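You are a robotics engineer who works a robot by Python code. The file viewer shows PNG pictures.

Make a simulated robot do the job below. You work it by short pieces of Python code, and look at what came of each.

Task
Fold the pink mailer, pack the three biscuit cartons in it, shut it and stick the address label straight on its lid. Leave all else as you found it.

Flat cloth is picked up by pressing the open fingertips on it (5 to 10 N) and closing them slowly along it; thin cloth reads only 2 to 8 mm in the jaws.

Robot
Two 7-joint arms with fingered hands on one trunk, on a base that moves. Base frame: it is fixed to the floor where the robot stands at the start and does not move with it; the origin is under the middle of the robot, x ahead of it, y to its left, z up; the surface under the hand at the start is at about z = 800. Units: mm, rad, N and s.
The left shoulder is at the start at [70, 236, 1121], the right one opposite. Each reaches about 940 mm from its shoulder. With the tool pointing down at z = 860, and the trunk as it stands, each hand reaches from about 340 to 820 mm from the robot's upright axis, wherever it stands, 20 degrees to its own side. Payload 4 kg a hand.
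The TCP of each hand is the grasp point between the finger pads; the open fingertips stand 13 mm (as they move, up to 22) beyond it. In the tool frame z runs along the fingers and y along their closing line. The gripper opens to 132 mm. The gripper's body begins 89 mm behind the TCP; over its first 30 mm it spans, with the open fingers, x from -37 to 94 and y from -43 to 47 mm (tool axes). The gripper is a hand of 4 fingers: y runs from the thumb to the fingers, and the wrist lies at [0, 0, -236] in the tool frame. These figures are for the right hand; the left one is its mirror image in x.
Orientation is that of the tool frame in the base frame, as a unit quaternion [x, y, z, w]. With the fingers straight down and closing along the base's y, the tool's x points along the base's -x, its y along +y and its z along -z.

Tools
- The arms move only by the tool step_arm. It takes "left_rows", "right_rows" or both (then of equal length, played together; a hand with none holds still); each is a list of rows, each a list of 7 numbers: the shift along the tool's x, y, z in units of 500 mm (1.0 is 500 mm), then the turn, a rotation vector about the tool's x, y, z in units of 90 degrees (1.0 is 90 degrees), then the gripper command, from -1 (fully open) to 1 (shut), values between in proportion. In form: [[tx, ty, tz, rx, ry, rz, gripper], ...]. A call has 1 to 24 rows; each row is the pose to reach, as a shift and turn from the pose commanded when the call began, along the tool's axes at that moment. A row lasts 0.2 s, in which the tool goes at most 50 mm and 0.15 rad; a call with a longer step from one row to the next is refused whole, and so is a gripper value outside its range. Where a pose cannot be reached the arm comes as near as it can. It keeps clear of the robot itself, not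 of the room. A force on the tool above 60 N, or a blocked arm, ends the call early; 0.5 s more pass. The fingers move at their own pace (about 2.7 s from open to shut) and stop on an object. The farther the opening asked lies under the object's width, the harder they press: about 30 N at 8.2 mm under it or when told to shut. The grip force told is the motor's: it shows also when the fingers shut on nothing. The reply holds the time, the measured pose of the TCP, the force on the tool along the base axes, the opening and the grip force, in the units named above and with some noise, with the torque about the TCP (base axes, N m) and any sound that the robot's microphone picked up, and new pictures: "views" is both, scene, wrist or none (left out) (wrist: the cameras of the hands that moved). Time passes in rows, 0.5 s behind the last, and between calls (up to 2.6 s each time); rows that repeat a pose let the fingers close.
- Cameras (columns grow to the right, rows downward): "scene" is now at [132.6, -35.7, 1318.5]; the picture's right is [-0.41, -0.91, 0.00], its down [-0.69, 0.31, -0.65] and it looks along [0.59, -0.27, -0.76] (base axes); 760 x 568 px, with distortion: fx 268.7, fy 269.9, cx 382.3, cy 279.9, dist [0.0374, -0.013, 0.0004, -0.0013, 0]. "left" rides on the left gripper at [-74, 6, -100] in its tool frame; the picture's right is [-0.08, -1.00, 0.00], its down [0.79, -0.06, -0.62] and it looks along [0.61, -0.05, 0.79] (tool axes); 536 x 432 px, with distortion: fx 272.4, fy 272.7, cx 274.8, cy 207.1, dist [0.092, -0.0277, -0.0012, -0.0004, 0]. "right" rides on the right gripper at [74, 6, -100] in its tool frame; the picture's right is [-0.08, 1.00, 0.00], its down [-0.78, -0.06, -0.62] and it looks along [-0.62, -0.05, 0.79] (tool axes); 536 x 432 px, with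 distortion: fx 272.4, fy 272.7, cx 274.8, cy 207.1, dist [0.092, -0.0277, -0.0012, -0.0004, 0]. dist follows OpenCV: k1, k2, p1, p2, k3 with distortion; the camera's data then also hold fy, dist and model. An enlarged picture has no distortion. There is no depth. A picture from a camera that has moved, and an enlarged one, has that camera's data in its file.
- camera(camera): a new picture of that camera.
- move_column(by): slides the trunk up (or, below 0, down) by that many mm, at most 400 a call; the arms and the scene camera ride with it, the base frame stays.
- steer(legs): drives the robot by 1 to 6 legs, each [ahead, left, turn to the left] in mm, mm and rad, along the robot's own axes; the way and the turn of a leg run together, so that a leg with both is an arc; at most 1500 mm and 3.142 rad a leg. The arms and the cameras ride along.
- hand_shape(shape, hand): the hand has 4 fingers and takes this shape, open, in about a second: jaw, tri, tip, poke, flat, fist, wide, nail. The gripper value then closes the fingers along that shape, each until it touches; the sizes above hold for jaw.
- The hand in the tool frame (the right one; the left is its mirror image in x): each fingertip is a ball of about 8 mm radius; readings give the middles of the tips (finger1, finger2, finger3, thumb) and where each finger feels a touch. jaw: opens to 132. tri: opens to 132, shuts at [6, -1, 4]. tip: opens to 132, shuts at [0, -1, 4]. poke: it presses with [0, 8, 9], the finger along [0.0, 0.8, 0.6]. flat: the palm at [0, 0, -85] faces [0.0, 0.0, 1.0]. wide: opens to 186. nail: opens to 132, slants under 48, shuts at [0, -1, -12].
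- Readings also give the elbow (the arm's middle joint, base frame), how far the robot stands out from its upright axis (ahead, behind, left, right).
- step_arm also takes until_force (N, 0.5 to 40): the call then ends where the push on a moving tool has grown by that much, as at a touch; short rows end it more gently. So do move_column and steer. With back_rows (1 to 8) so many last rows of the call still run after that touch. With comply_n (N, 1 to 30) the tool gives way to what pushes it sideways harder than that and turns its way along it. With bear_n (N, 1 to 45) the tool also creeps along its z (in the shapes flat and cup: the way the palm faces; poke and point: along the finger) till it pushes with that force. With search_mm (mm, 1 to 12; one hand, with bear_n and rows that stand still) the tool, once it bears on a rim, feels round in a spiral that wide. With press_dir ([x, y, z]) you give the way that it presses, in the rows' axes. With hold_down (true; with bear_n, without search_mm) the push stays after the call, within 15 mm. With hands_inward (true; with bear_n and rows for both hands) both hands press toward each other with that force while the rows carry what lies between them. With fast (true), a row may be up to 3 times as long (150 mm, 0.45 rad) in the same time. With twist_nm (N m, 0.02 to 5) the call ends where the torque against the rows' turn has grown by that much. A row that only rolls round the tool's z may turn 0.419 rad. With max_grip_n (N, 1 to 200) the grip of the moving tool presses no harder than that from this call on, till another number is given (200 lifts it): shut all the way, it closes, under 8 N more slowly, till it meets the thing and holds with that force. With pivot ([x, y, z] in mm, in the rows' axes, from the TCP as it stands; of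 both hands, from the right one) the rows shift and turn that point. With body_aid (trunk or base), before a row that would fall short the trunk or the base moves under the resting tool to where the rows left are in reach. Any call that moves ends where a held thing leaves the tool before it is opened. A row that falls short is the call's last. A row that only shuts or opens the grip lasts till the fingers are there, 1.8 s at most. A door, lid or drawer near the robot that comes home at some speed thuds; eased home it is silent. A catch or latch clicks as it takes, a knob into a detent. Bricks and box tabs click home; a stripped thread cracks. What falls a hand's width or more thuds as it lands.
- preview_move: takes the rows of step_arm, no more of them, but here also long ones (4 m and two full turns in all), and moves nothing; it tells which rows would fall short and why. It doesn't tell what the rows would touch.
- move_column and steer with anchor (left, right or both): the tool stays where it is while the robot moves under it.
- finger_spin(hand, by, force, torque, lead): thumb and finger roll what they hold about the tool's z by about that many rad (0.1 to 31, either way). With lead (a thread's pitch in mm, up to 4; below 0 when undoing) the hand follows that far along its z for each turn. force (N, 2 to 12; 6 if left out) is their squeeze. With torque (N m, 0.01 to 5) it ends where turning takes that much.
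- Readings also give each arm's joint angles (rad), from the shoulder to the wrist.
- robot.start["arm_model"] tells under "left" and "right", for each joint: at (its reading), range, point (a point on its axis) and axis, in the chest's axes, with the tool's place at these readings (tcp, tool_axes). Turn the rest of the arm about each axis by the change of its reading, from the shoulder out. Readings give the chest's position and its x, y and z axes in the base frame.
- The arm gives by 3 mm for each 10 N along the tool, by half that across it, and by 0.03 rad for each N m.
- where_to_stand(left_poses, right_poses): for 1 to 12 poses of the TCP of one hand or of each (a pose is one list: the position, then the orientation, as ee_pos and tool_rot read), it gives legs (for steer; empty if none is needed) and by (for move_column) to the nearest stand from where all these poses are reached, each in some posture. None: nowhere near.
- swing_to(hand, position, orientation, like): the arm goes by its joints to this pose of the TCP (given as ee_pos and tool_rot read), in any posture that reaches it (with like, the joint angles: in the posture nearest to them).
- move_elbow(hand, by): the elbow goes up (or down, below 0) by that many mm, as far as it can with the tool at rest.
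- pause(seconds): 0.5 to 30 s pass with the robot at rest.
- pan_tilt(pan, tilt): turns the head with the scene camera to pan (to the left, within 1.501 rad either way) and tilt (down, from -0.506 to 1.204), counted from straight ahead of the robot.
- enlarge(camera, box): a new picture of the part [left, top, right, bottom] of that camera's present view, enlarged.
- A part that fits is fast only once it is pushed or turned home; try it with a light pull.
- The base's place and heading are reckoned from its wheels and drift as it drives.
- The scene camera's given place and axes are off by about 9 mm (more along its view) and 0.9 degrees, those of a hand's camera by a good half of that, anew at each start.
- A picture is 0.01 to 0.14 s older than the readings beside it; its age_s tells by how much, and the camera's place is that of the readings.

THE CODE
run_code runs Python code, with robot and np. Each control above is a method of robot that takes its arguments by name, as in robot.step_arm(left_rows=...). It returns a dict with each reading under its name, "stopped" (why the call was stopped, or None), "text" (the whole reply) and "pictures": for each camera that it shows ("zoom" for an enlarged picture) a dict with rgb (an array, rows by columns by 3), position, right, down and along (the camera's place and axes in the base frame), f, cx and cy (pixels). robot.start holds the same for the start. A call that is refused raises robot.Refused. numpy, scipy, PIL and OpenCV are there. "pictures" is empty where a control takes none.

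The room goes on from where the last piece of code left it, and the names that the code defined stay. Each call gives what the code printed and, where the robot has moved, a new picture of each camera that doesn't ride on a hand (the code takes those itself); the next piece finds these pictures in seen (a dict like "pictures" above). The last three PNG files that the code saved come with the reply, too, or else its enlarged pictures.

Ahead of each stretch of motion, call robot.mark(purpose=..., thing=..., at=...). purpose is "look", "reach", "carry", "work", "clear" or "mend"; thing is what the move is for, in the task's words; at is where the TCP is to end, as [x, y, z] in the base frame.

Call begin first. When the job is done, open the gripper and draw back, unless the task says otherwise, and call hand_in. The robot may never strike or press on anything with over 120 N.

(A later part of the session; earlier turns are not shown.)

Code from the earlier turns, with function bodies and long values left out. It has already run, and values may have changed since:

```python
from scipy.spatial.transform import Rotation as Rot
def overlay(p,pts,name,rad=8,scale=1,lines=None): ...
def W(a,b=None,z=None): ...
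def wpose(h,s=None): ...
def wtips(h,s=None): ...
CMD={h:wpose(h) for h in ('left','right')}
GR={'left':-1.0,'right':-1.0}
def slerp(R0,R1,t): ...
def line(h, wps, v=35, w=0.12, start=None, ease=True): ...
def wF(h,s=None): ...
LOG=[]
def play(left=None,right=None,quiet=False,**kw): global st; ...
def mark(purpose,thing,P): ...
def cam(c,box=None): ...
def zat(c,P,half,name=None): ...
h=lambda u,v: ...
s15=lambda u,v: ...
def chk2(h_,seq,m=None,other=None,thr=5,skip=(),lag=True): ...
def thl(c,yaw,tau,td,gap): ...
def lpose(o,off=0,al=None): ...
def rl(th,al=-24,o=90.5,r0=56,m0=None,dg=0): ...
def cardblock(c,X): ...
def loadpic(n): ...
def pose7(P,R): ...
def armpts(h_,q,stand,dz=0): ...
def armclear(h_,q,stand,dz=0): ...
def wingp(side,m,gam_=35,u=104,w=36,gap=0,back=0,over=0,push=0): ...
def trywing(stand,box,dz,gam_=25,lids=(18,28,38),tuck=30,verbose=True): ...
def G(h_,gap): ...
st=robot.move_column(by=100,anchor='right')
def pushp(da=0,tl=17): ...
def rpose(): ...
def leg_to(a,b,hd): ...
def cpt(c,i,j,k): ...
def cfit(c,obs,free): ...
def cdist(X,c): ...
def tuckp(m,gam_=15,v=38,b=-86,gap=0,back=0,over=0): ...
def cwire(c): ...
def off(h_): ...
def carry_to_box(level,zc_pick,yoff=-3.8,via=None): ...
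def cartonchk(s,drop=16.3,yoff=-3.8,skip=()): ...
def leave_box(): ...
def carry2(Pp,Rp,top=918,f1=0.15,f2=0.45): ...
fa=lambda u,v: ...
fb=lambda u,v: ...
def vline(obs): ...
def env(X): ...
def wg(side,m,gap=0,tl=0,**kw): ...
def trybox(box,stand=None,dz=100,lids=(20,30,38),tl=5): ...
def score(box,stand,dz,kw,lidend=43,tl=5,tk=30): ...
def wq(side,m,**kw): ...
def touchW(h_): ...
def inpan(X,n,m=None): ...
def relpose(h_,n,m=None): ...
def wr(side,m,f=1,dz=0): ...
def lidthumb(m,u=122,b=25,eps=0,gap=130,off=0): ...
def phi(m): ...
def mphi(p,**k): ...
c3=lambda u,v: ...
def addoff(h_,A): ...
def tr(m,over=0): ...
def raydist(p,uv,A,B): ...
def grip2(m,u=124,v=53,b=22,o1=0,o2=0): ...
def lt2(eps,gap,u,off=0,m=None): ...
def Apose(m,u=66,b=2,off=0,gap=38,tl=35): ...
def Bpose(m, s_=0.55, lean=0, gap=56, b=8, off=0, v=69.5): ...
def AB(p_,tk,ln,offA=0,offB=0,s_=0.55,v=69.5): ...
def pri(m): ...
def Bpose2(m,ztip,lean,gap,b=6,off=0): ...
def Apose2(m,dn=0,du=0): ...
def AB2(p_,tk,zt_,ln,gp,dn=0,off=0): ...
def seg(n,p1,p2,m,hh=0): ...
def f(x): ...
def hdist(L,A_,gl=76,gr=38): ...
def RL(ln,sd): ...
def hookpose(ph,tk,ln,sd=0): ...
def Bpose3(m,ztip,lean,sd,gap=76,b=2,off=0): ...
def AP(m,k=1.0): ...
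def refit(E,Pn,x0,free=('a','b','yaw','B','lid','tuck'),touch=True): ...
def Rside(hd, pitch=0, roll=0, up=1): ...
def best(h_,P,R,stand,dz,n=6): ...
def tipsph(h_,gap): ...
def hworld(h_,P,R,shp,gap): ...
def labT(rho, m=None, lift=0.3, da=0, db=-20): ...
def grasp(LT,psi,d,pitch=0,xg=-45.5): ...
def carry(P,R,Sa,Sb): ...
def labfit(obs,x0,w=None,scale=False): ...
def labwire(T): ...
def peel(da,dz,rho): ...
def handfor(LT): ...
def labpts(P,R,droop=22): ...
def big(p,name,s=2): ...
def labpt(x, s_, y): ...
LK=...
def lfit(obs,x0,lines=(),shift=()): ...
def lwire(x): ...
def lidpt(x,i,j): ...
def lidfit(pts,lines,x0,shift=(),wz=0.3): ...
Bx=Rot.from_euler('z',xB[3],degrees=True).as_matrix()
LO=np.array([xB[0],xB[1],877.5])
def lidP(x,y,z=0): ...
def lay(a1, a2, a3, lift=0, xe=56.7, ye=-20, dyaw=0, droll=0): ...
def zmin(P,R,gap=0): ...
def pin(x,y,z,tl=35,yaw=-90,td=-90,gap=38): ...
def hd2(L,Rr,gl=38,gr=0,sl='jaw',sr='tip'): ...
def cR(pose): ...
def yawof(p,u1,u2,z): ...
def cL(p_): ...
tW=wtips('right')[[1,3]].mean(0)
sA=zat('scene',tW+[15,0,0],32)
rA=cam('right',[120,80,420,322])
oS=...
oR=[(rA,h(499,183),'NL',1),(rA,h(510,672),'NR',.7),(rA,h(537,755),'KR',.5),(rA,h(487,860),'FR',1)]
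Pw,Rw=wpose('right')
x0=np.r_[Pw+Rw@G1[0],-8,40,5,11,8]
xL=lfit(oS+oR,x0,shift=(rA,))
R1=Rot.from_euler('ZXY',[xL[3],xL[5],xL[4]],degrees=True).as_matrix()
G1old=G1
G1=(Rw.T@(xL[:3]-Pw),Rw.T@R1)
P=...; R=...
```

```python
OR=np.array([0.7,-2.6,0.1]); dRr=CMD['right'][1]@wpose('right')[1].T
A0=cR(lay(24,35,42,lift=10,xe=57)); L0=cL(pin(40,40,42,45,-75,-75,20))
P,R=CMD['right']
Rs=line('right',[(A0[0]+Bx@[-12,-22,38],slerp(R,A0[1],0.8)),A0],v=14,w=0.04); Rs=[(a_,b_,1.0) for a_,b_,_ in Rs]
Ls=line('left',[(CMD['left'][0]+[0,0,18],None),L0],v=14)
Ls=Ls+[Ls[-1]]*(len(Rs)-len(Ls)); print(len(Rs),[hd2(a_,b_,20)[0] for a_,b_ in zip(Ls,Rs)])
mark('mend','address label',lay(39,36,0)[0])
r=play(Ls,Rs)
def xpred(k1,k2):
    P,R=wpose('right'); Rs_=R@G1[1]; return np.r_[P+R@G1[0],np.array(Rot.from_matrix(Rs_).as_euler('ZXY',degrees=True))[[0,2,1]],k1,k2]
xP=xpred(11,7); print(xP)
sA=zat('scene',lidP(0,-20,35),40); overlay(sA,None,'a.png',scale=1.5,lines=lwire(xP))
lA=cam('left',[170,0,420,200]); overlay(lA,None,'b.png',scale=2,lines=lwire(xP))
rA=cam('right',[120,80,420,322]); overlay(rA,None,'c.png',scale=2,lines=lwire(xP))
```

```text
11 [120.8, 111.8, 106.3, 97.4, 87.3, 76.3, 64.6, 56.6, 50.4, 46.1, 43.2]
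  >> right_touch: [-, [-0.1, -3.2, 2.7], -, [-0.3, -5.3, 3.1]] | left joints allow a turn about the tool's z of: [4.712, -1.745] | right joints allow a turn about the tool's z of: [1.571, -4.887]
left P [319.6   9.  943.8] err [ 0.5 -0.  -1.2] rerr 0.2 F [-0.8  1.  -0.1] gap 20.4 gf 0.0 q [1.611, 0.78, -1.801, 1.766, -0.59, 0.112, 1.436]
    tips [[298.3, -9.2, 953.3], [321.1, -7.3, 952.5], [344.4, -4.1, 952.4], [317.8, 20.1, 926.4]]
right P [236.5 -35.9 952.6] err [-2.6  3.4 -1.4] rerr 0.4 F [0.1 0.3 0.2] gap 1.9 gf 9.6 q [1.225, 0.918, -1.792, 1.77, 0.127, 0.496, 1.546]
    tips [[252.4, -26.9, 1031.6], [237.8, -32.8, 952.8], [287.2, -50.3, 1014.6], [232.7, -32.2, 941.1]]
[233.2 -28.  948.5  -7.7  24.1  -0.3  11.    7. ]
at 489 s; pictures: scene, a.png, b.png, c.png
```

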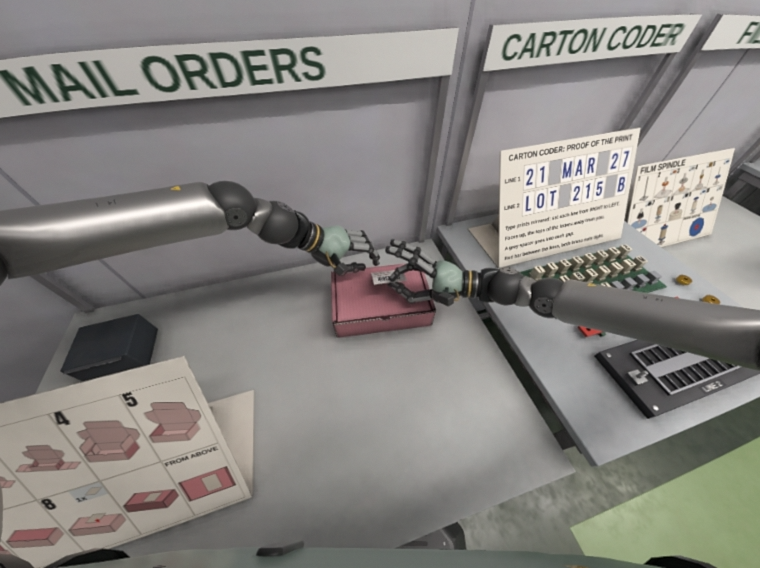

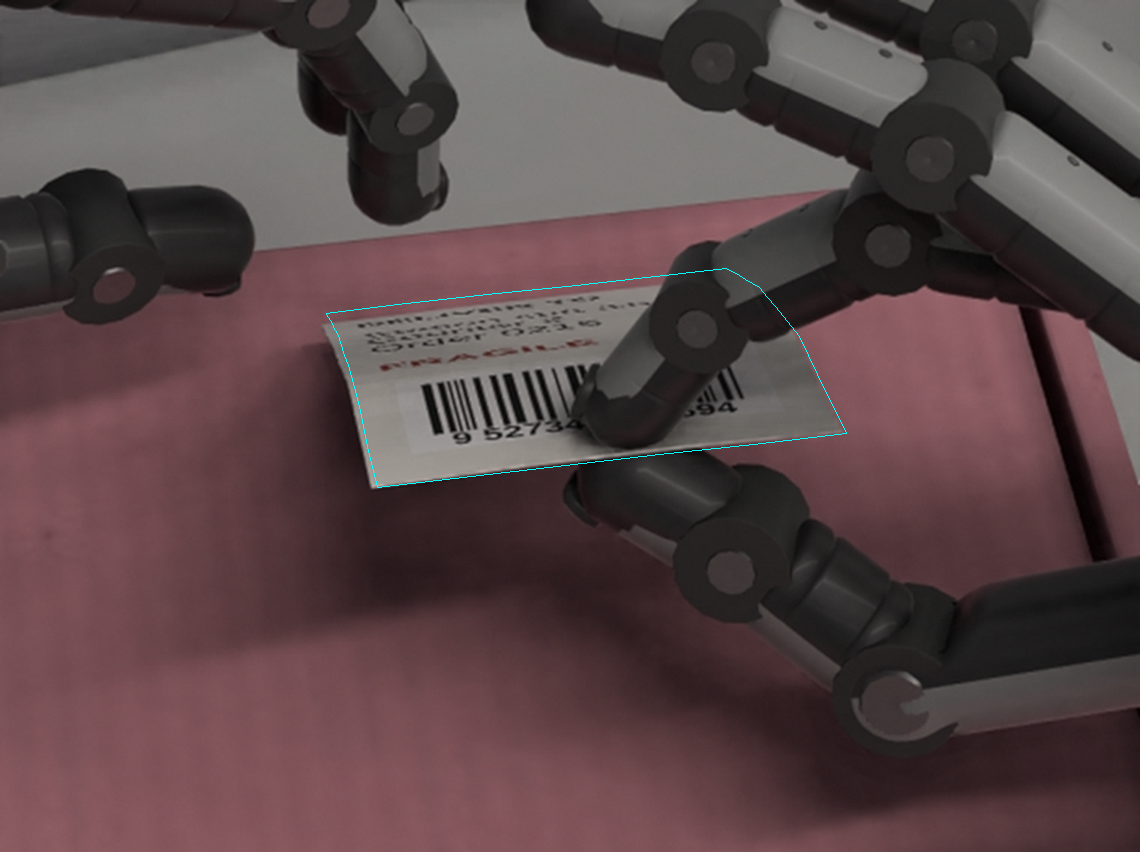

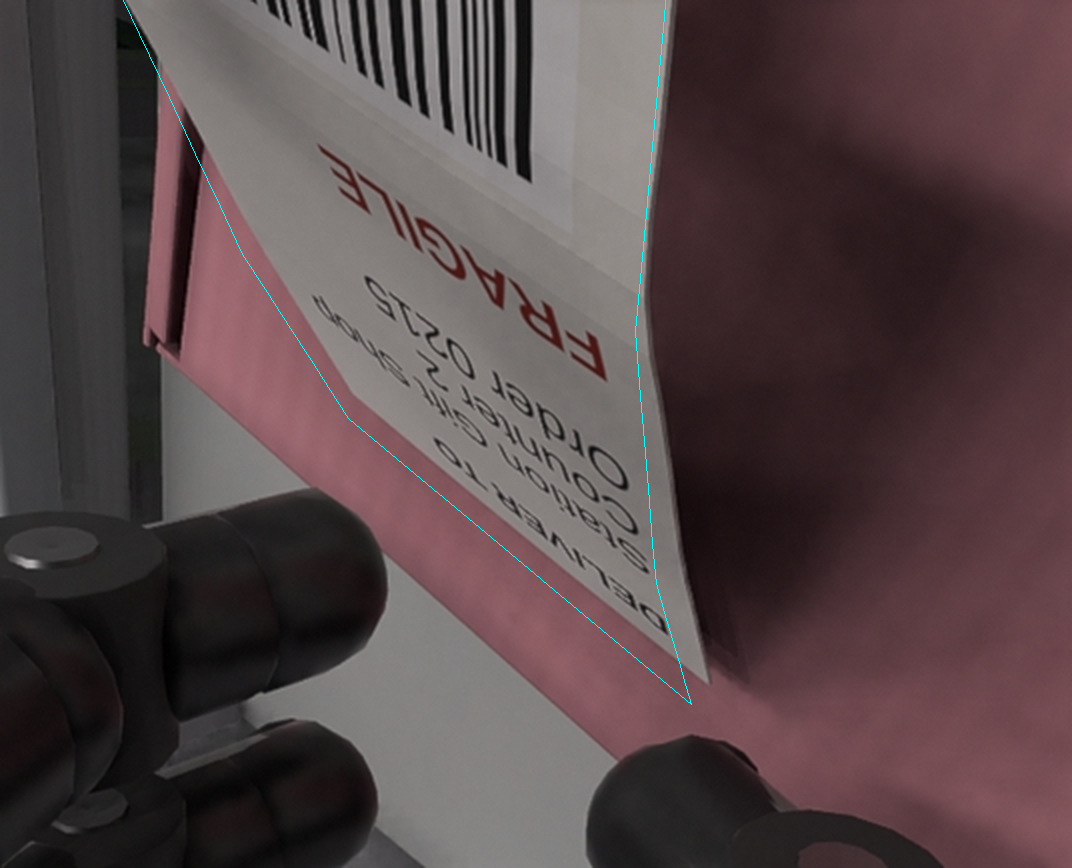

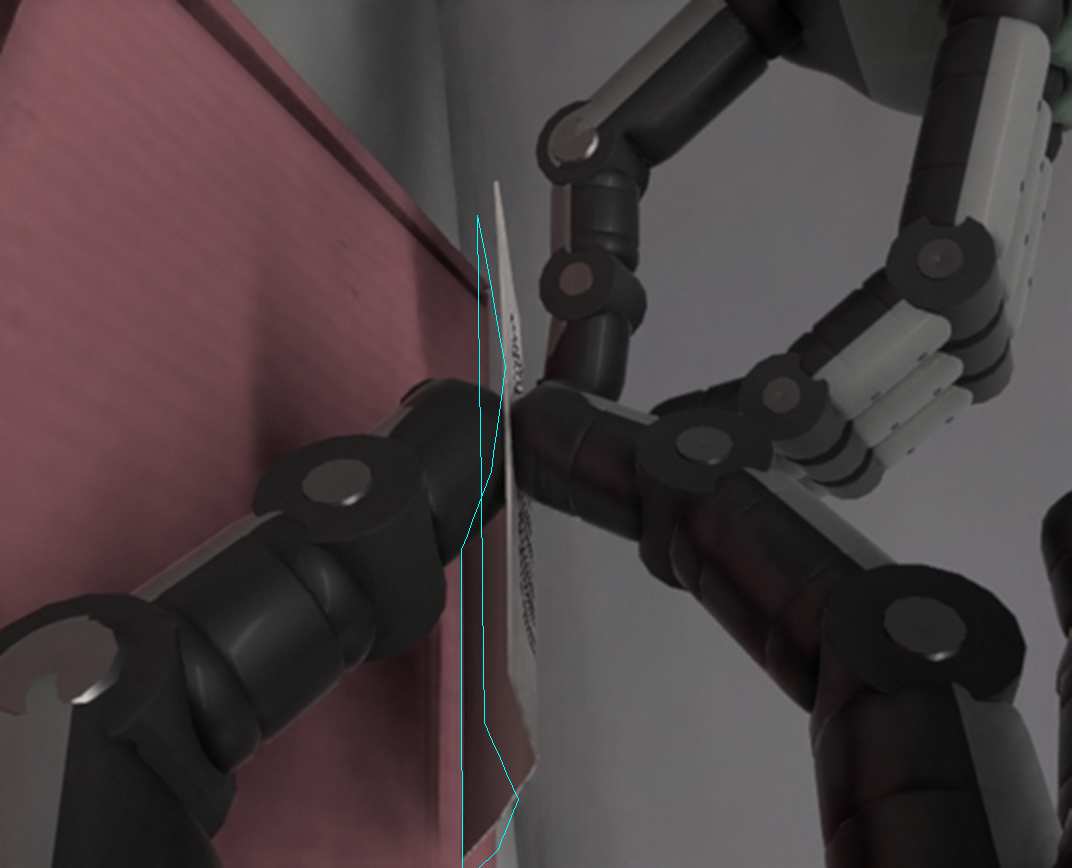

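```python
oS=[(sA,s15(371,488),'NL',1),(sA,s15(843,431),'NR',1),(sA,s15(322,324),'FL',1)]
oL=[(lA,h(709,683),'FL',1),(lA,h(352,396),'FR',1),(lA,h(649,310),'KL',.3)]
x2=lfit(oS+oL,xP,lines=[(sA,s15(660,286),'FL','FR'),(lA,h(675,0),'NL','KL'),(lA,h(160,60),'KR','JR')],shift=(lA,))
for k in ('FL','FR','NL','NR'): print(k,((labpt(x2,*LK[k])-LO)@Bx).round(1))
zz=labpt(x2,113.4,0)[2]
print('scene label',yawof(sA,s15(322,324),s15(660,286),zz),'lid',yawof(sA,s15(260,250),s15(820,191),877.5))
print('left label',yawof(lA,h(352,396),h(709,683),zz),'lid',yawof(lA,h(182,369),h(618,757),877.5))
print(zmin(*wpose('right'),3))
```

```text
[231.2 -26.4 951.6  -7.6  26.1  -0.7  11.3   4.1   0.3  -1.1] 
 res [-0.2  0.1 -0.2  0.   0.1  0.2 -0.2  0.1  0.2  0.1  0.1 -0.4 -0.1  0.3  0.   0.1 -0.2 -0.1]
FL [51.3 19.3  9. ]
FR [ 51.6 -56.7   9.9]
NL [-40.9  19.8  73.6]
NR [-40.7 -56.2  74.6]
scene label (np.float64(-7.4), array([51.3, 19.5,  9.5]), array([ 51.7, -44.5,   9.5])) lid (np.float64(-7.8), array([80.2, 28.6,  0. ]), array([ 80.2, -81.3,   0. ]))
left label (np.float64(-6.87), array([ 50.7, -57.3,   9.5]), array([49.5, 19.5,  9.5])) lid (np.float64(-7.73), array([  78.2, -114.3,    0. ]), array([78.1,  7.8,  0. ]))
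[np.float64(55.3), np.float64(43.4), np.float64(24.8)]
at 489 s; pictures: none, as the robot has not moved
```

```python
Pw,Rw=wpose('right'); R1=Rot.from_euler('ZXY',[x2[3]+0.15,x2[5],x2[4]],degrees=True).as_matrix()
G1=(Rw.T@(x2[:3]-Pw),Rw.T@R1); OR=np.array([1.5,-3.0,0.5]); dRr=CMD['right'][1]@Rw.T
keys=[((26,37,41),5,55),((27,36,40),0,58),((29,35,36),-0.3,57.5),((32,33,29),-0.3,56.5),((35,32,20),0,56.5),((38,33,12),0,56.5),((40,34,5),0,57),((40.5,35.5,0),0.5,57.5)]
Rs=[cR(lay(*A,lift=l_,xe=xe)) for A,l_,xe in keys]
for s_,(A,l_,xe) in zip(Rs,keys): print(((s_[0]-LO)@Bx).round(1),zmin(*lay(*A,lift=l_,xe=xe)[:2],2))
L1=cL(pin(38,-4,20,45,-75,-75,20)); L2=cL(pin(38,-4,-3,45,-75,-75,20)); print(hd2(L1,Rs[-1],20),hd2(L2,Rs[-1],20))
assert min(zmin(*lay(*keys[-1][0])[:2],2))>5
r=play(None,Rs); print(zmin(*wpose('right'),2))
sA=zat('scene',lidP(0,-20,25),40); big(sA,'a.png',1.5)
lA=cam('left',[170,0,420,200]); big(lA,'b.png')
```

```text
[-29.3 -31.5  70.5] [np.float64(50.7), np.float64(38.5), np.float64(19.4)]
[-26.8 -31.5  65. ] [np.float64(45.2), np.float64(33.2), np.float64(14.4)]
[-28.6 -31.5  63. ] [np.float64(43.3), np.float64(31.7), np.float64(13.6)]
[-31.8 -31.5  59.4] [np.float64(39.9), np.float64(28.9), np.float64(11.9)]
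[-33.5 -31.5  55. ] [np.float64(35.8), np.float64(25.4), np.float64(9.6)]
[-33.5 -31.5  51.7] [np.float64(32.8), np.float64(23.0), np.float64(8.4)]
[-32.5 -31.5  48.5] [np.float64(29.8), np.float64(20.4), np.float64(6.6)]
[-31.4 -31.5  46.7] [np.float64(28.0), np.float64(18.8), np.float64(5.2)]
(15.8, 'f1', 'idletip') (18.5, 'f1', 'f0')
Traceback (most recent call last):
  File "code290", line 7, in <module>
    assert min(zmin(*lay(*keys[-1][0])[:2],2))>5
           ^^^^^^^^^^^^^^^^^^^^^^^^^^^^^^^^^^^^^
AssertionError
at 489 s; pictures: none, as the robot has not moved
```

```python
keys=keys[:5]+[((38,33.5,12),0,56.5),((40,35.5,5),0,57),((41,38,0),0.5,57.5)]
Rs=[cR(lay(*A,lift=l_,xe=xe)) for A,l_,xe in keys]
print(((Rs[-1][0]-LO)@Bx).round(1),zmin(*lay(*keys[-1][0],lift=0.5)[:2],2),hd2(L1,Rs[-1],20),hd2(L2,Rs[-1],20))
r=play(None,Rs); print(zmin(*wpose('right'),2))
sA=zat('scene',lidP(0,-20,25),40); big(sA,'a.png',1.5)
lA=cam('left',[170,0,420,200]); big(lA,'b.png')
```

```text
[-30.2 -31.5  48.3] [np.float64(29.6), np.float64(20.5), np.float64(7.1)] (16.5, 'f1', 'idletip') (17.1, 'f1', 'f0')
  >> right_touch: [-, [0.6, -4.7, 3.0], -, [0.4, -5.0, 2.2]] | right joints allow a turn about the tool's z of: [1.396, -5.061]
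right P [240.  -38.2 924.2] err [ 0.1  2.8 -1.6] rerr 0.1 F [ 0.4  0.  -0.5] gap 1.9 gf 9.7 q [1.204, 0.892, -1.765, 1.714, 0.024, 0.524, 1.747]
    tips [[275.3, -33.3, 997.1], [241.3, -35.1, 924.2], [304.4, -55.8, 970.6], [233.4, -33.9, 914.2]]
[np.float64(28.6), np.float64(19.4), np.float64(5.8)]
at 491 s; pictures: scene, a.png, b.png
```

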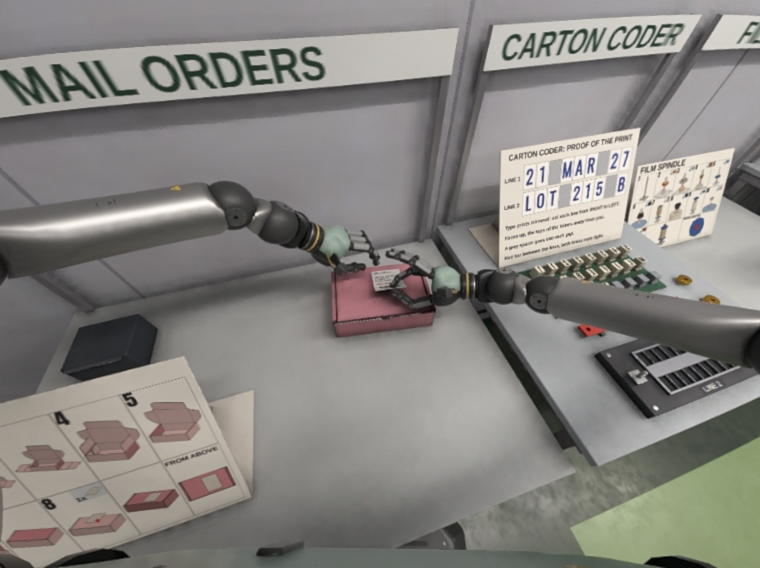

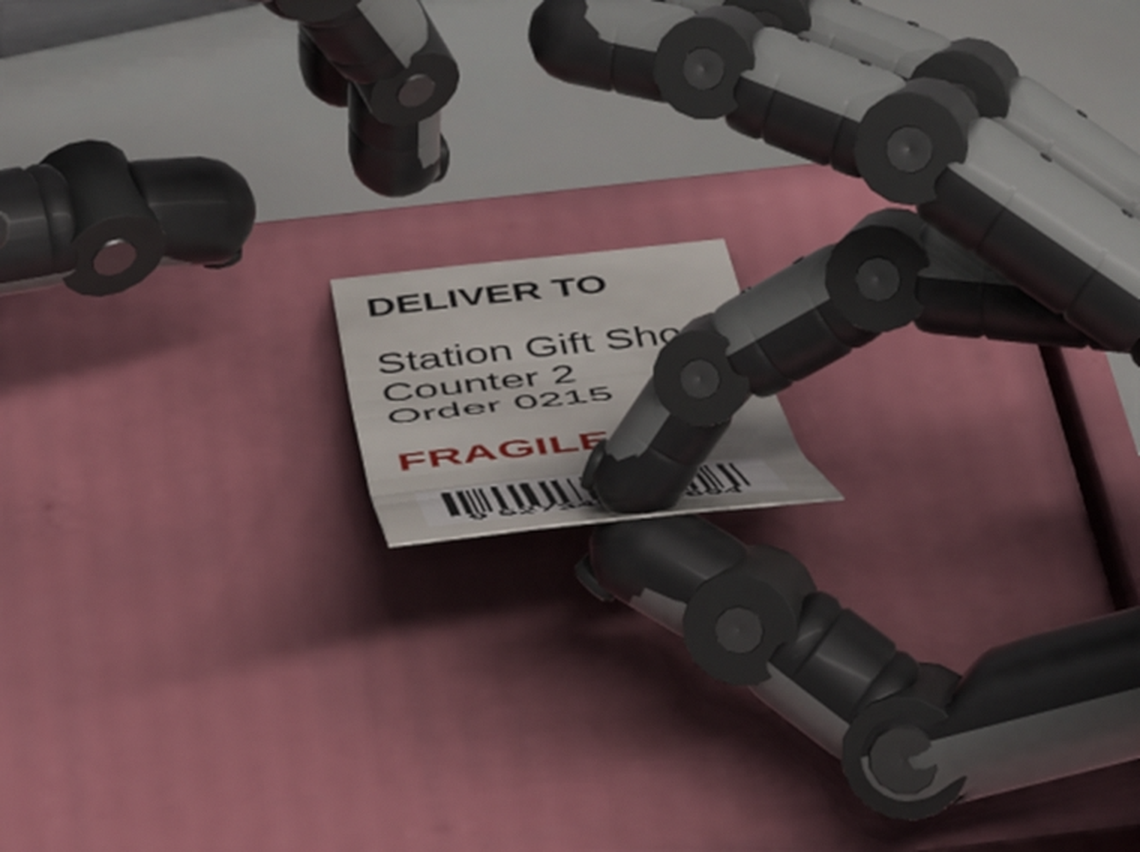

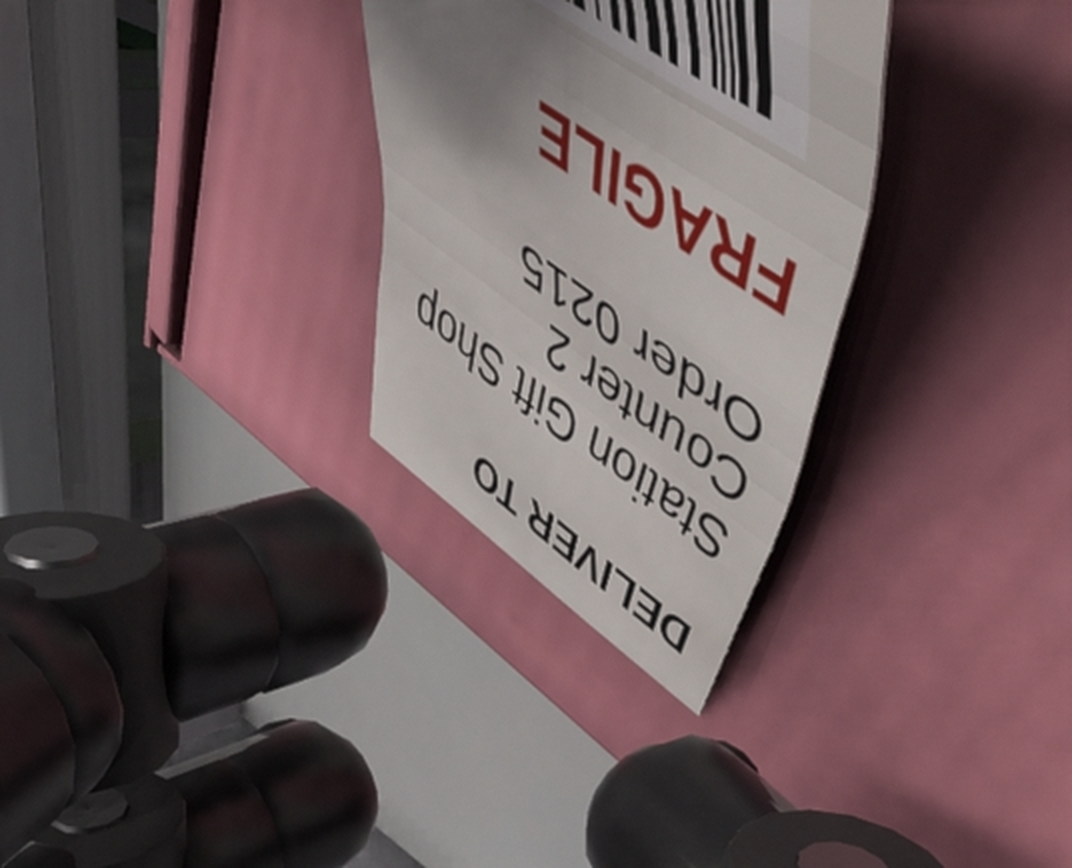

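```python
a_=yawof(sA,s15(330,280),s15(724,239),877.8); b_=yawof(sA,s15(260,222),s15(820,163),877.5); print('scene',a_,b_)
print('left',yawof(lA,h(370,435),h(701,715),877.8),yawof(lA,h(182,369),h(618,757),877.5))
assert abs(a_[0]-b_[0])<1
L1=cL(pin(39,-3,13,45,-75,-75,20)); L2=cL(pin(39,-3,-4,45,-75,-75,20))
Ls=line('left',[cL(pin(39,6,25,45,-75,-75,20)),L1],v=12)
mark('work','address label',L2[0])
r=play(Ls,quiet=True)
r=play(line('left',[L2],v=1.7,ease=False),until_force=3); print(((wtips('left')[3]-LO)@Bx).round(1),st.get('left_touch'),wF('right'),st.get('right_touch'))
sA=zat('scene',lidP(0,-20,25),40); big(sA,'a.png',1.5); lA=cam('left',[130,20,450,278]); big(lA,'b.png'); rA=cam('right',[120,80,480,370]); big(rA,'c.png')
```

```text
scene (np.float64(-8.01), array([63. , 16.9,  0.3]), array([ 62.7, -59.1,   0.3])) (np.float64(-7.79), array([80. , 28.6,  0. ]), array([ 80. , -81.3,   0. ]))
left (np.float64(-7.89), array([ 61.1, -60.8,   0.3]), array([61.3, 16.8,  0.3])) (np.float64(-7.74), array([  78.3, -114.7,    0. ]), array([78.2,  7.6,  0. ]))
  >> right_touch: [-, [-0.2, -4.3, 2.8], -, [0.5, -4.8, 3.7]] | left joints allow a turn about the tool's z of: [4.712, -1.745]
  >> left_touch: [-, -, -, [-2.6, -22.6, 11.6]] | right_touch: [-, [0.0, -3.9, 1.9], -, [-0.4, -4.8, 2.7]] | left joints allow a turn about the tool's z of: [4.712, -1.745] | stopped in row 10 (left hand): the force on the tool changed by as much as was asked; the commanded pose now lies on the row's line, as far along as the tool got
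STOPPED stopped in row 10 (left hand): the force on the tool changed by as much as was asked; the commanded pose now lies on the row's line, as far along as the tool got
left P [312.8 -33.9 902.6] err [ 0.7 -0.4 -0.3] rerr 0.1 F [ 0.4 -0.3  1.7] gap 19.9 gf 0.0 q [1.517, 0.66, -1.796, 1.684, -0.541, 0.042, 1.421]
    tips [[291.5, -52.1, 912.1], [314.4, -50.2, 911.4], [337.7, -47.0, 911.3], [311.2, -23.5, 888.1]]
[38.1 -4.4 10.6] [None, None, None, [-2.6, -22.6, 11.6]] [-0.1  0.6  0.7] [None, [0.0, -3.9, 1.9], None, [-0.4, -4.8, 2.7]]
at 495 s; pictures: scene, a.png, b.png, c.png
```

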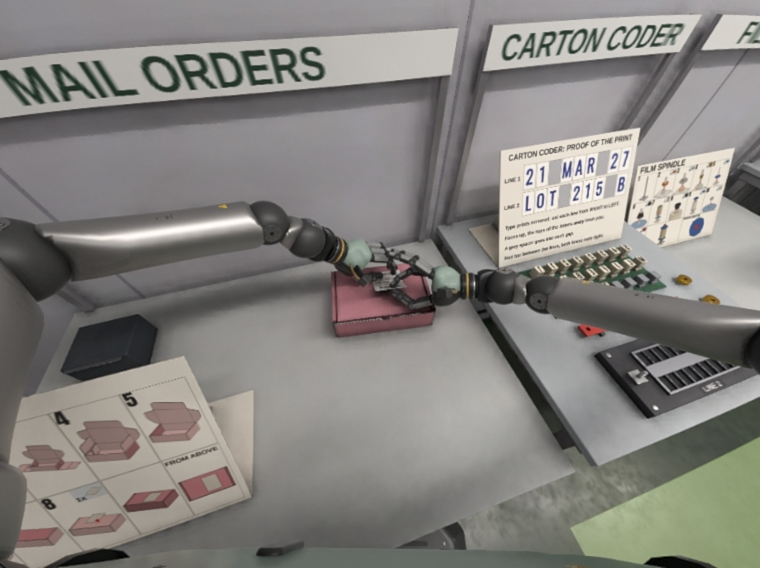

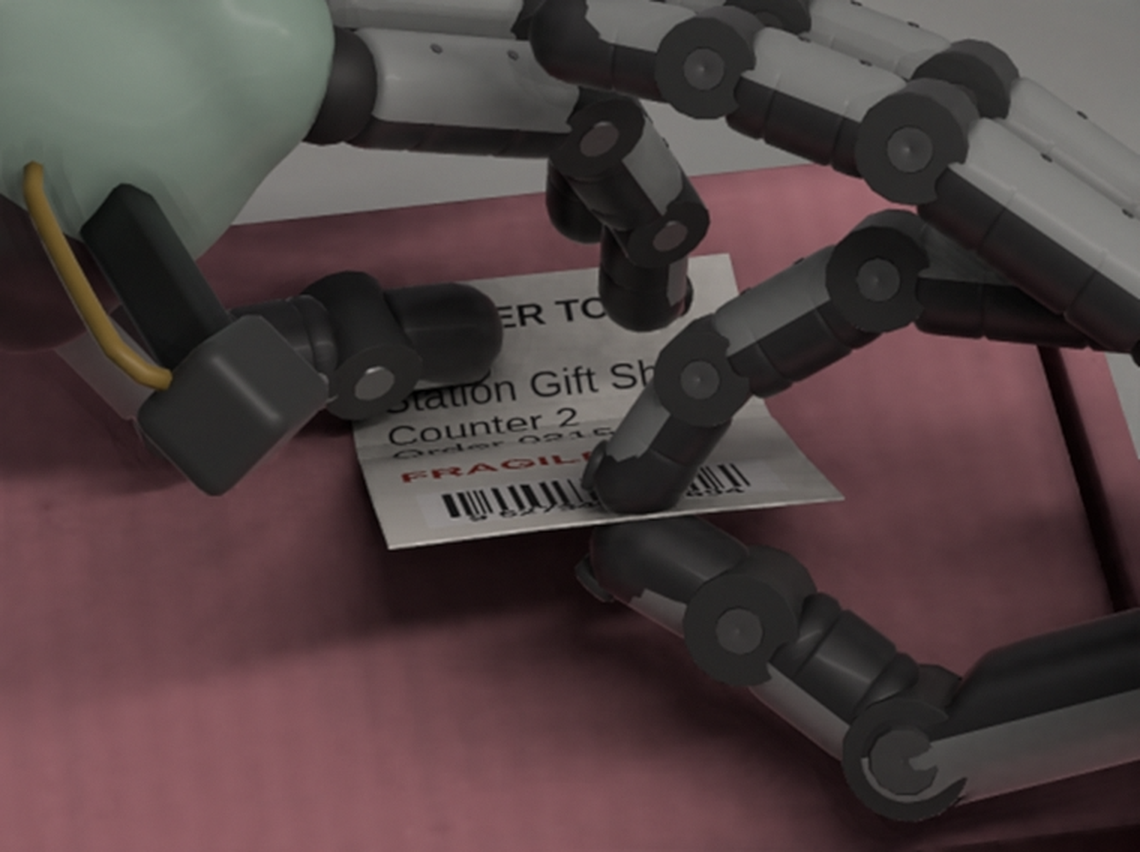

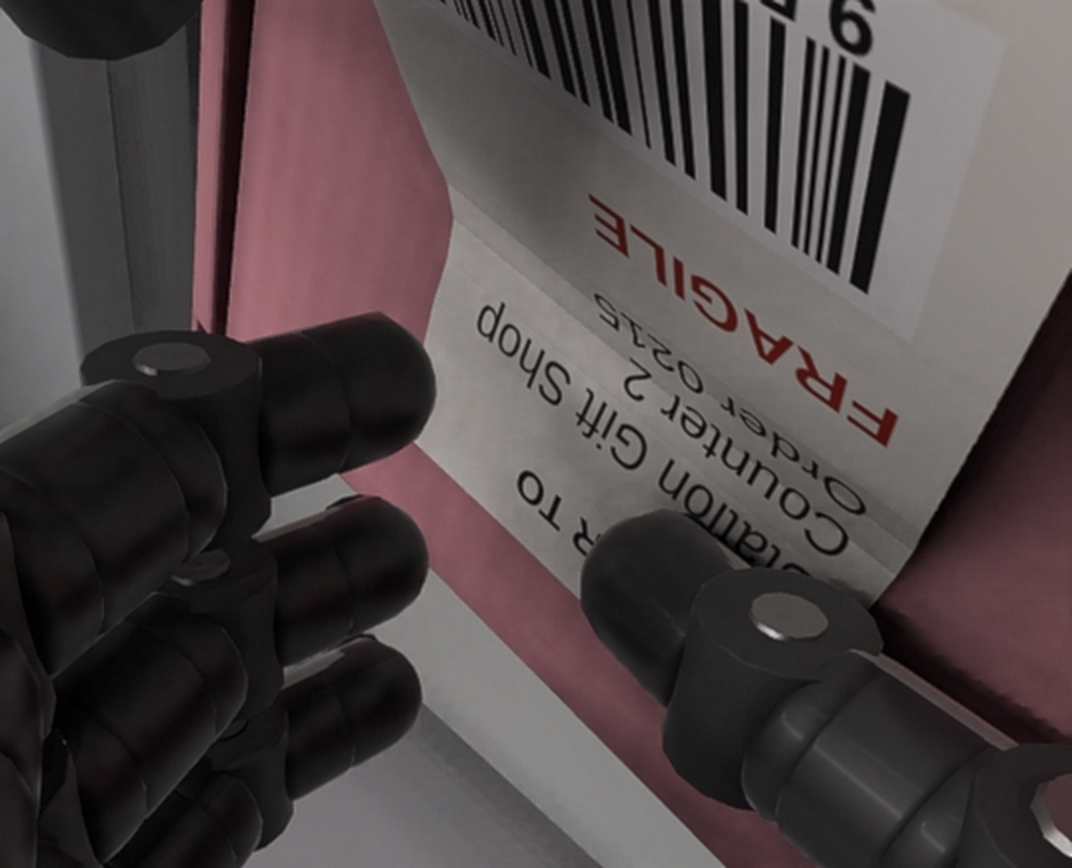

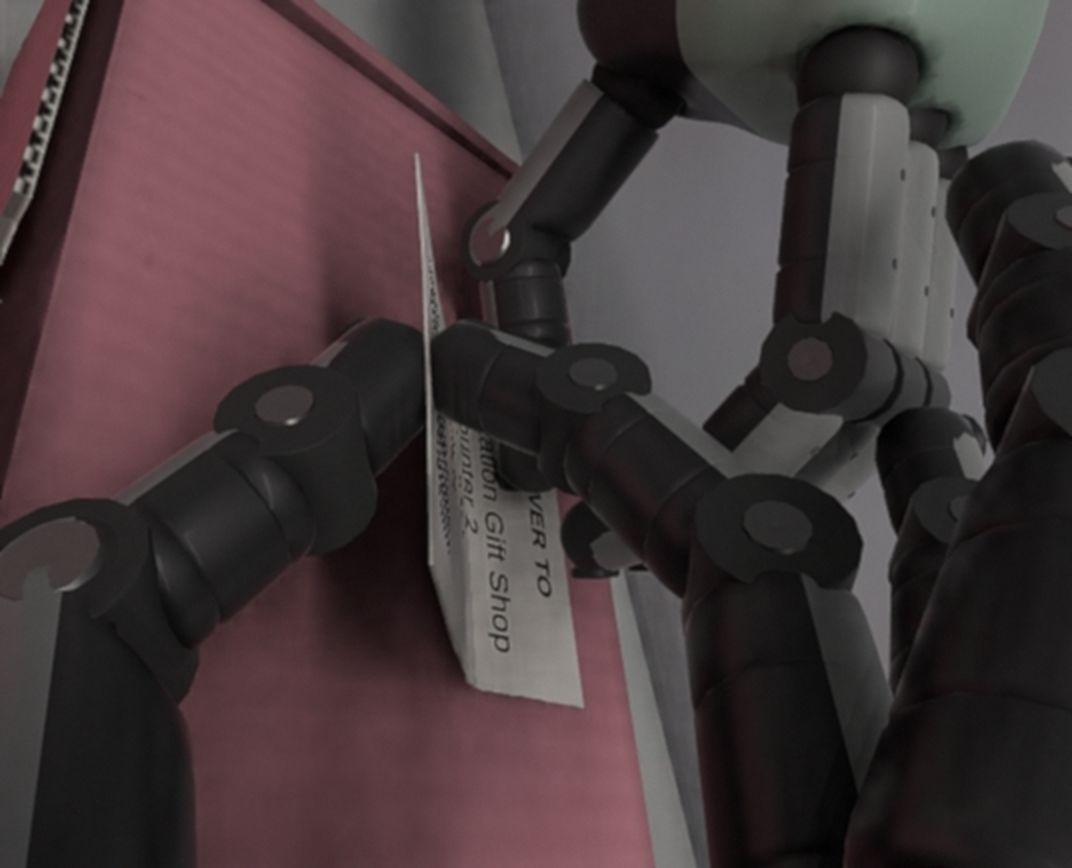

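```python
a_=yawof(sA,s15(470,280),s15(728,253.5),877.8); b_=yawof(sA,s15(240,224),s15(820,163),877.5); print('scene',a_,b_)
print('left',yawof(lA,h(418,445),h(580,596),877.8),yawof(lA,h(430,571),h(722,866),877.5))
print('left side',yawof(lA,h(452,220),h(426,340),877.8),yawof(lA,h(252,0),h(227,335),877.5))
assert abs(a_[0]-b_[0])<1.3
P,R=CMD['left']; g=GR['left']
r=play([(P+[0,0,-d_],R,g) for d_ in (3,6,8.5,8.5,8.5,8.5)]); print(((wtips('left')[3]-LO)@Bx).round(1),wF('right'))
sA=zat('scene',lidP(0,-20,25),40); big(sA,'a.png',1.5); lA=cam('left',[130,20,450,278]); big(lA,'b.png')
```

```text
scene (np.float64(-8.14), array([59.3, -9.6,  0.3]), array([ 59. , -59.4,   0.3])) (np.float64(-7.82), array([80.1, 32.2,  0. ]), array([ 80.1, -81.5,   0. ]))
left (np.float64(-7.02), array([ 58.1, -56.4,   0.3]), array([ 57.6, -16.8,   0.3])) (np.float64(-7.32), array([ 80.3, -46.4,   0. ]), array([79.7, 25.2,  0. ]))
left side (np.float64(83.36), array([ 20.1, -60.5,   0.3]), array([ 39.7, -60.1,   0.3])) (np.float64(80.48), array([  12. , -112.1,    0. ]), array([  73.7, -114. ,    0. ]))
  >> left_mean force: [-1.99, 3.12, 11.22] | left_touch: [-, -, -, [2.4, -22.5, 11.2]] | right_mean force: [1.29, -0.62, -0.22] | right_touch: [-, [-0.1, -3.2, 2.9], -, [0.2, -5.1, 2.2]] | left joints allow a turn about the tool's z of: [4.712, -1.745]
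left P [312.1 -32.  899.8] err [-0.   1.4  5.4] rerr 0.1 F [-2.6  2.9 12.8] gap 19.3 gf 0.1 q [1.508, 0.658, -1.796, 1.674, -0.538, 0.045, 1.412]
    tips [[290.8, -50.2, 909.3], [313.7, -48.4, 908.5], [336.9, -45.2, 908.4], [310.5, -22.2, 884.6]]
[37.2 -3.2  7.1] [ 1.5 -0.2  0. ]
at 497 s; pictures: scene, a.png, b.png
```

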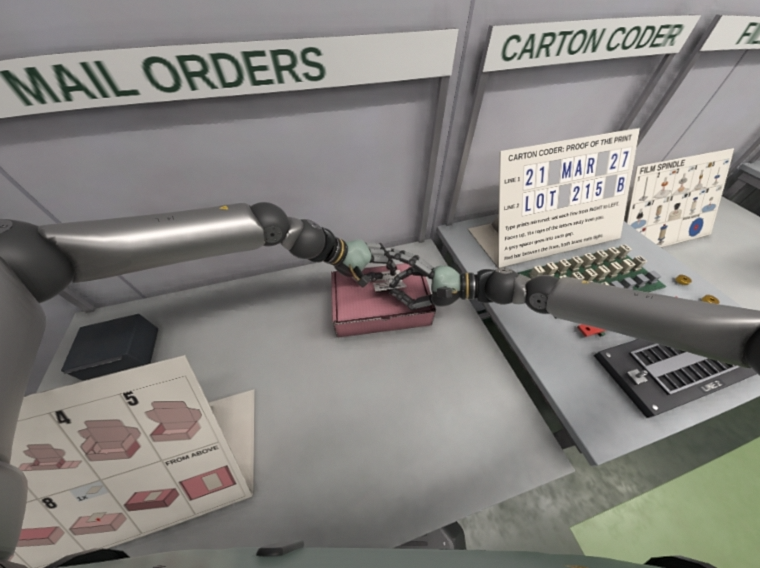

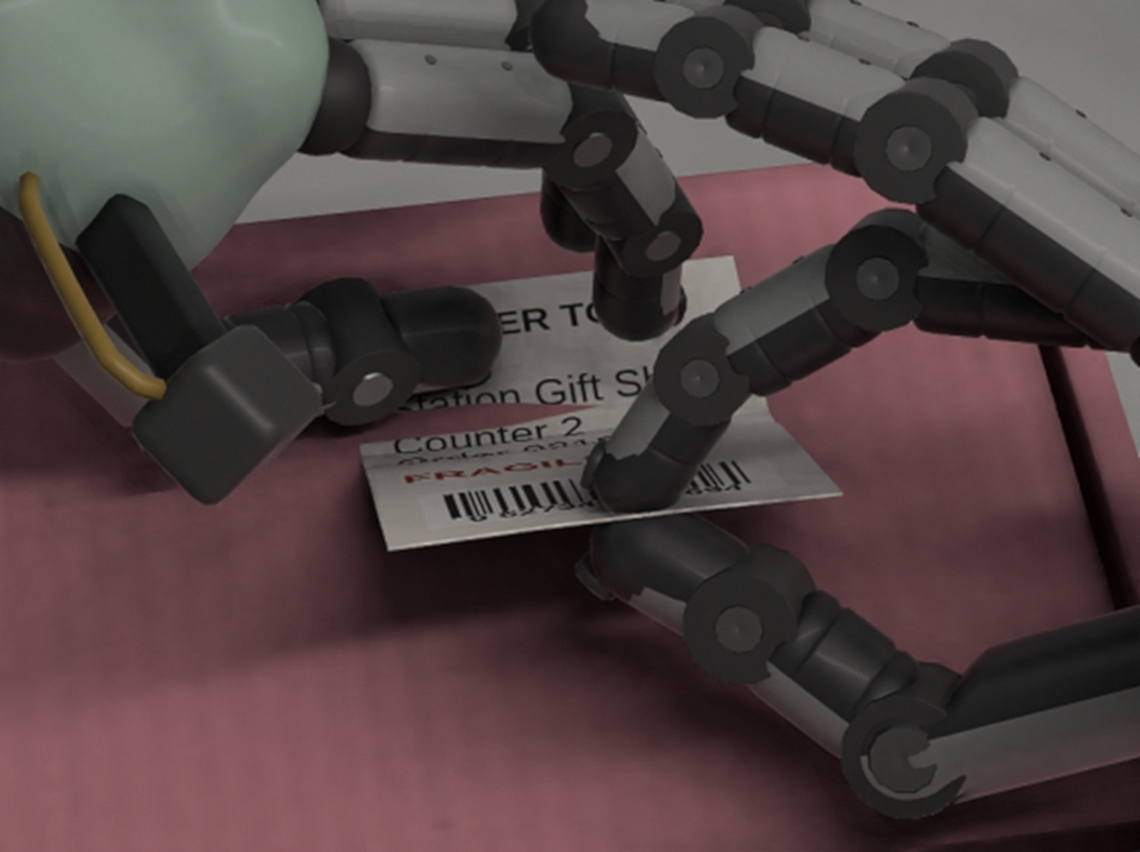

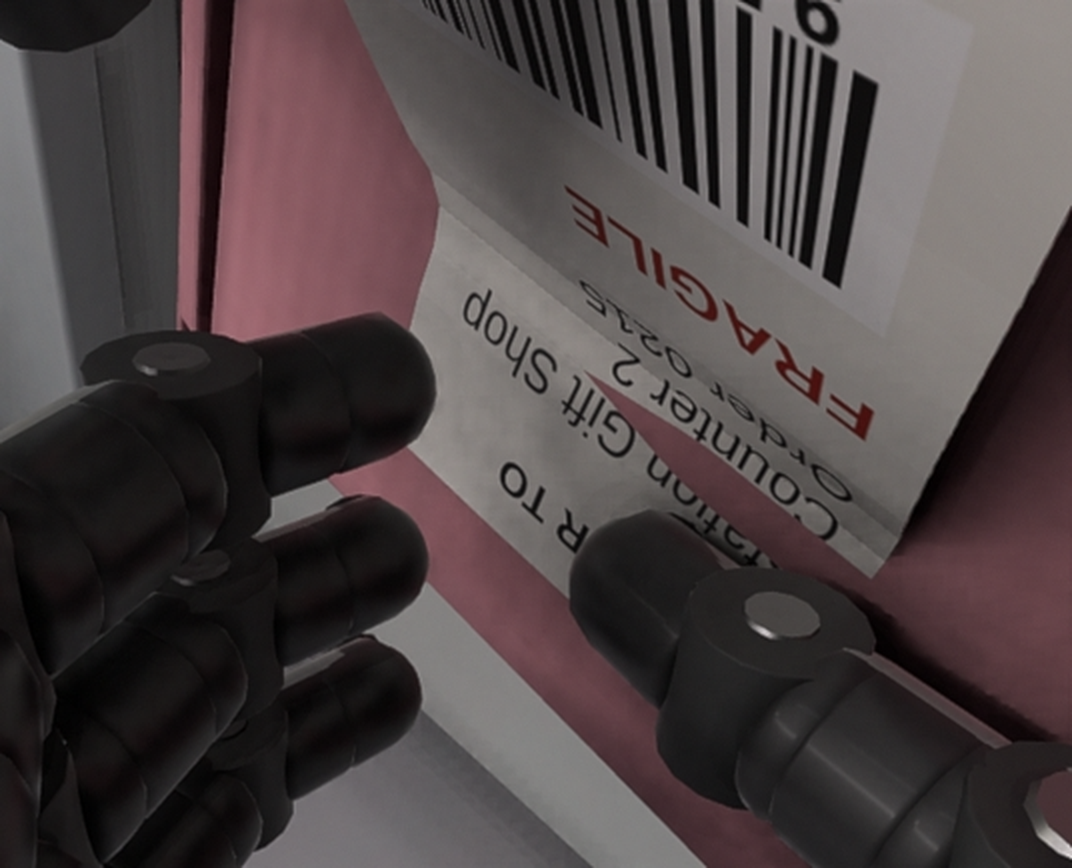

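```python
P,R=CMD['right']; g=G('right',13); ty=R[:,1]
P1=P+ty*5.5
Rs=[(P+ty*2.5,R,g),(P1,R,g),(P1,R,g)]
mark('clear','address label',P1+Bx@[-30,-8,8])
r=play(None,Rs,max_grip_n=200); print(st.get('right_touch'),wF('left'))
r=play(None,line('right',[(P1+Bx@[-9,0,1],R,g)],v=1.8,ease=False),until_force=5); print(st.get('right_touch'),wF('left'))
sA=zat('scene',lidP(0,-20,25),40); big(sA,'a.png',1.5); lA=cam('left',[130,20,450,278]); big(lA,'b.png'); rA=cam('right',[120,80,480,370]); big(rA,'c.png')
```

```text
>> left_touch: [-, -, -, [2.3, -24.2, 11.3]] | right_touch: [-, -, -, [-0.3, -10.1, 4.0]] | right joints allow a turn about the tool's z of: [1.396, -5.061]
right P [242.7 -38.2 929.7] err [-0.6  3.5 -0.3] rerr 0.2 F [0.5 0.5 0.1] gap 14.2 gf 0.2 q [1.21, 0.887, -1.758, 1.707, 0.017, 0.527, 1.758]
    tips [[277.9, -34.6, 1003.5], [248.6, -36.5, 935.4], [307.6, -55.9, 976.6], [232.5, -33.0, 914.1]]
[None, None, None, [-0.3, -10.1, 4.0]] [-2.1  0.9 14.4]
  >> left_touch: [-, -, -, [4.9, -24.8, 15.6]] | right_touch: [-, -, -, [-1.1, -8.1, 2.8]] | right joints allow a turn about the tool's z of: [1.396, -5.061] | stopped in row 5 (right hand): the force on the tool changed by as much as was asked; the commanded pose now lies on the row's line, as far along as the tool got
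STOPPED stopped in row 5 (right hand): the force on the tool changed by as much as was asked; the commanded pose now lies on the row's line, as far along as the tool got
right P [238.8 -37.6 929.7] err [ 0.8  1.3 -0.5] rerr 0.1 F [ 0.7  1.5 -0.5] gap 13.2 gf 0.0 q [1.208, 0.894, -1.756, 1.719, 0.017, 0.522, 1.752]
    tips [[274.1, -33.8, 1003.5], [244.7, -35.8, 935.4], [303.8, -55.1, 976.6], [230.4, -32.7, 916.2]]
[None, None, None, [-1.1, -8.1, 2.8]] [-0.3 -1.8  6.9]
at 500 s; pictures: scene, a.png, b.png, c.png
```

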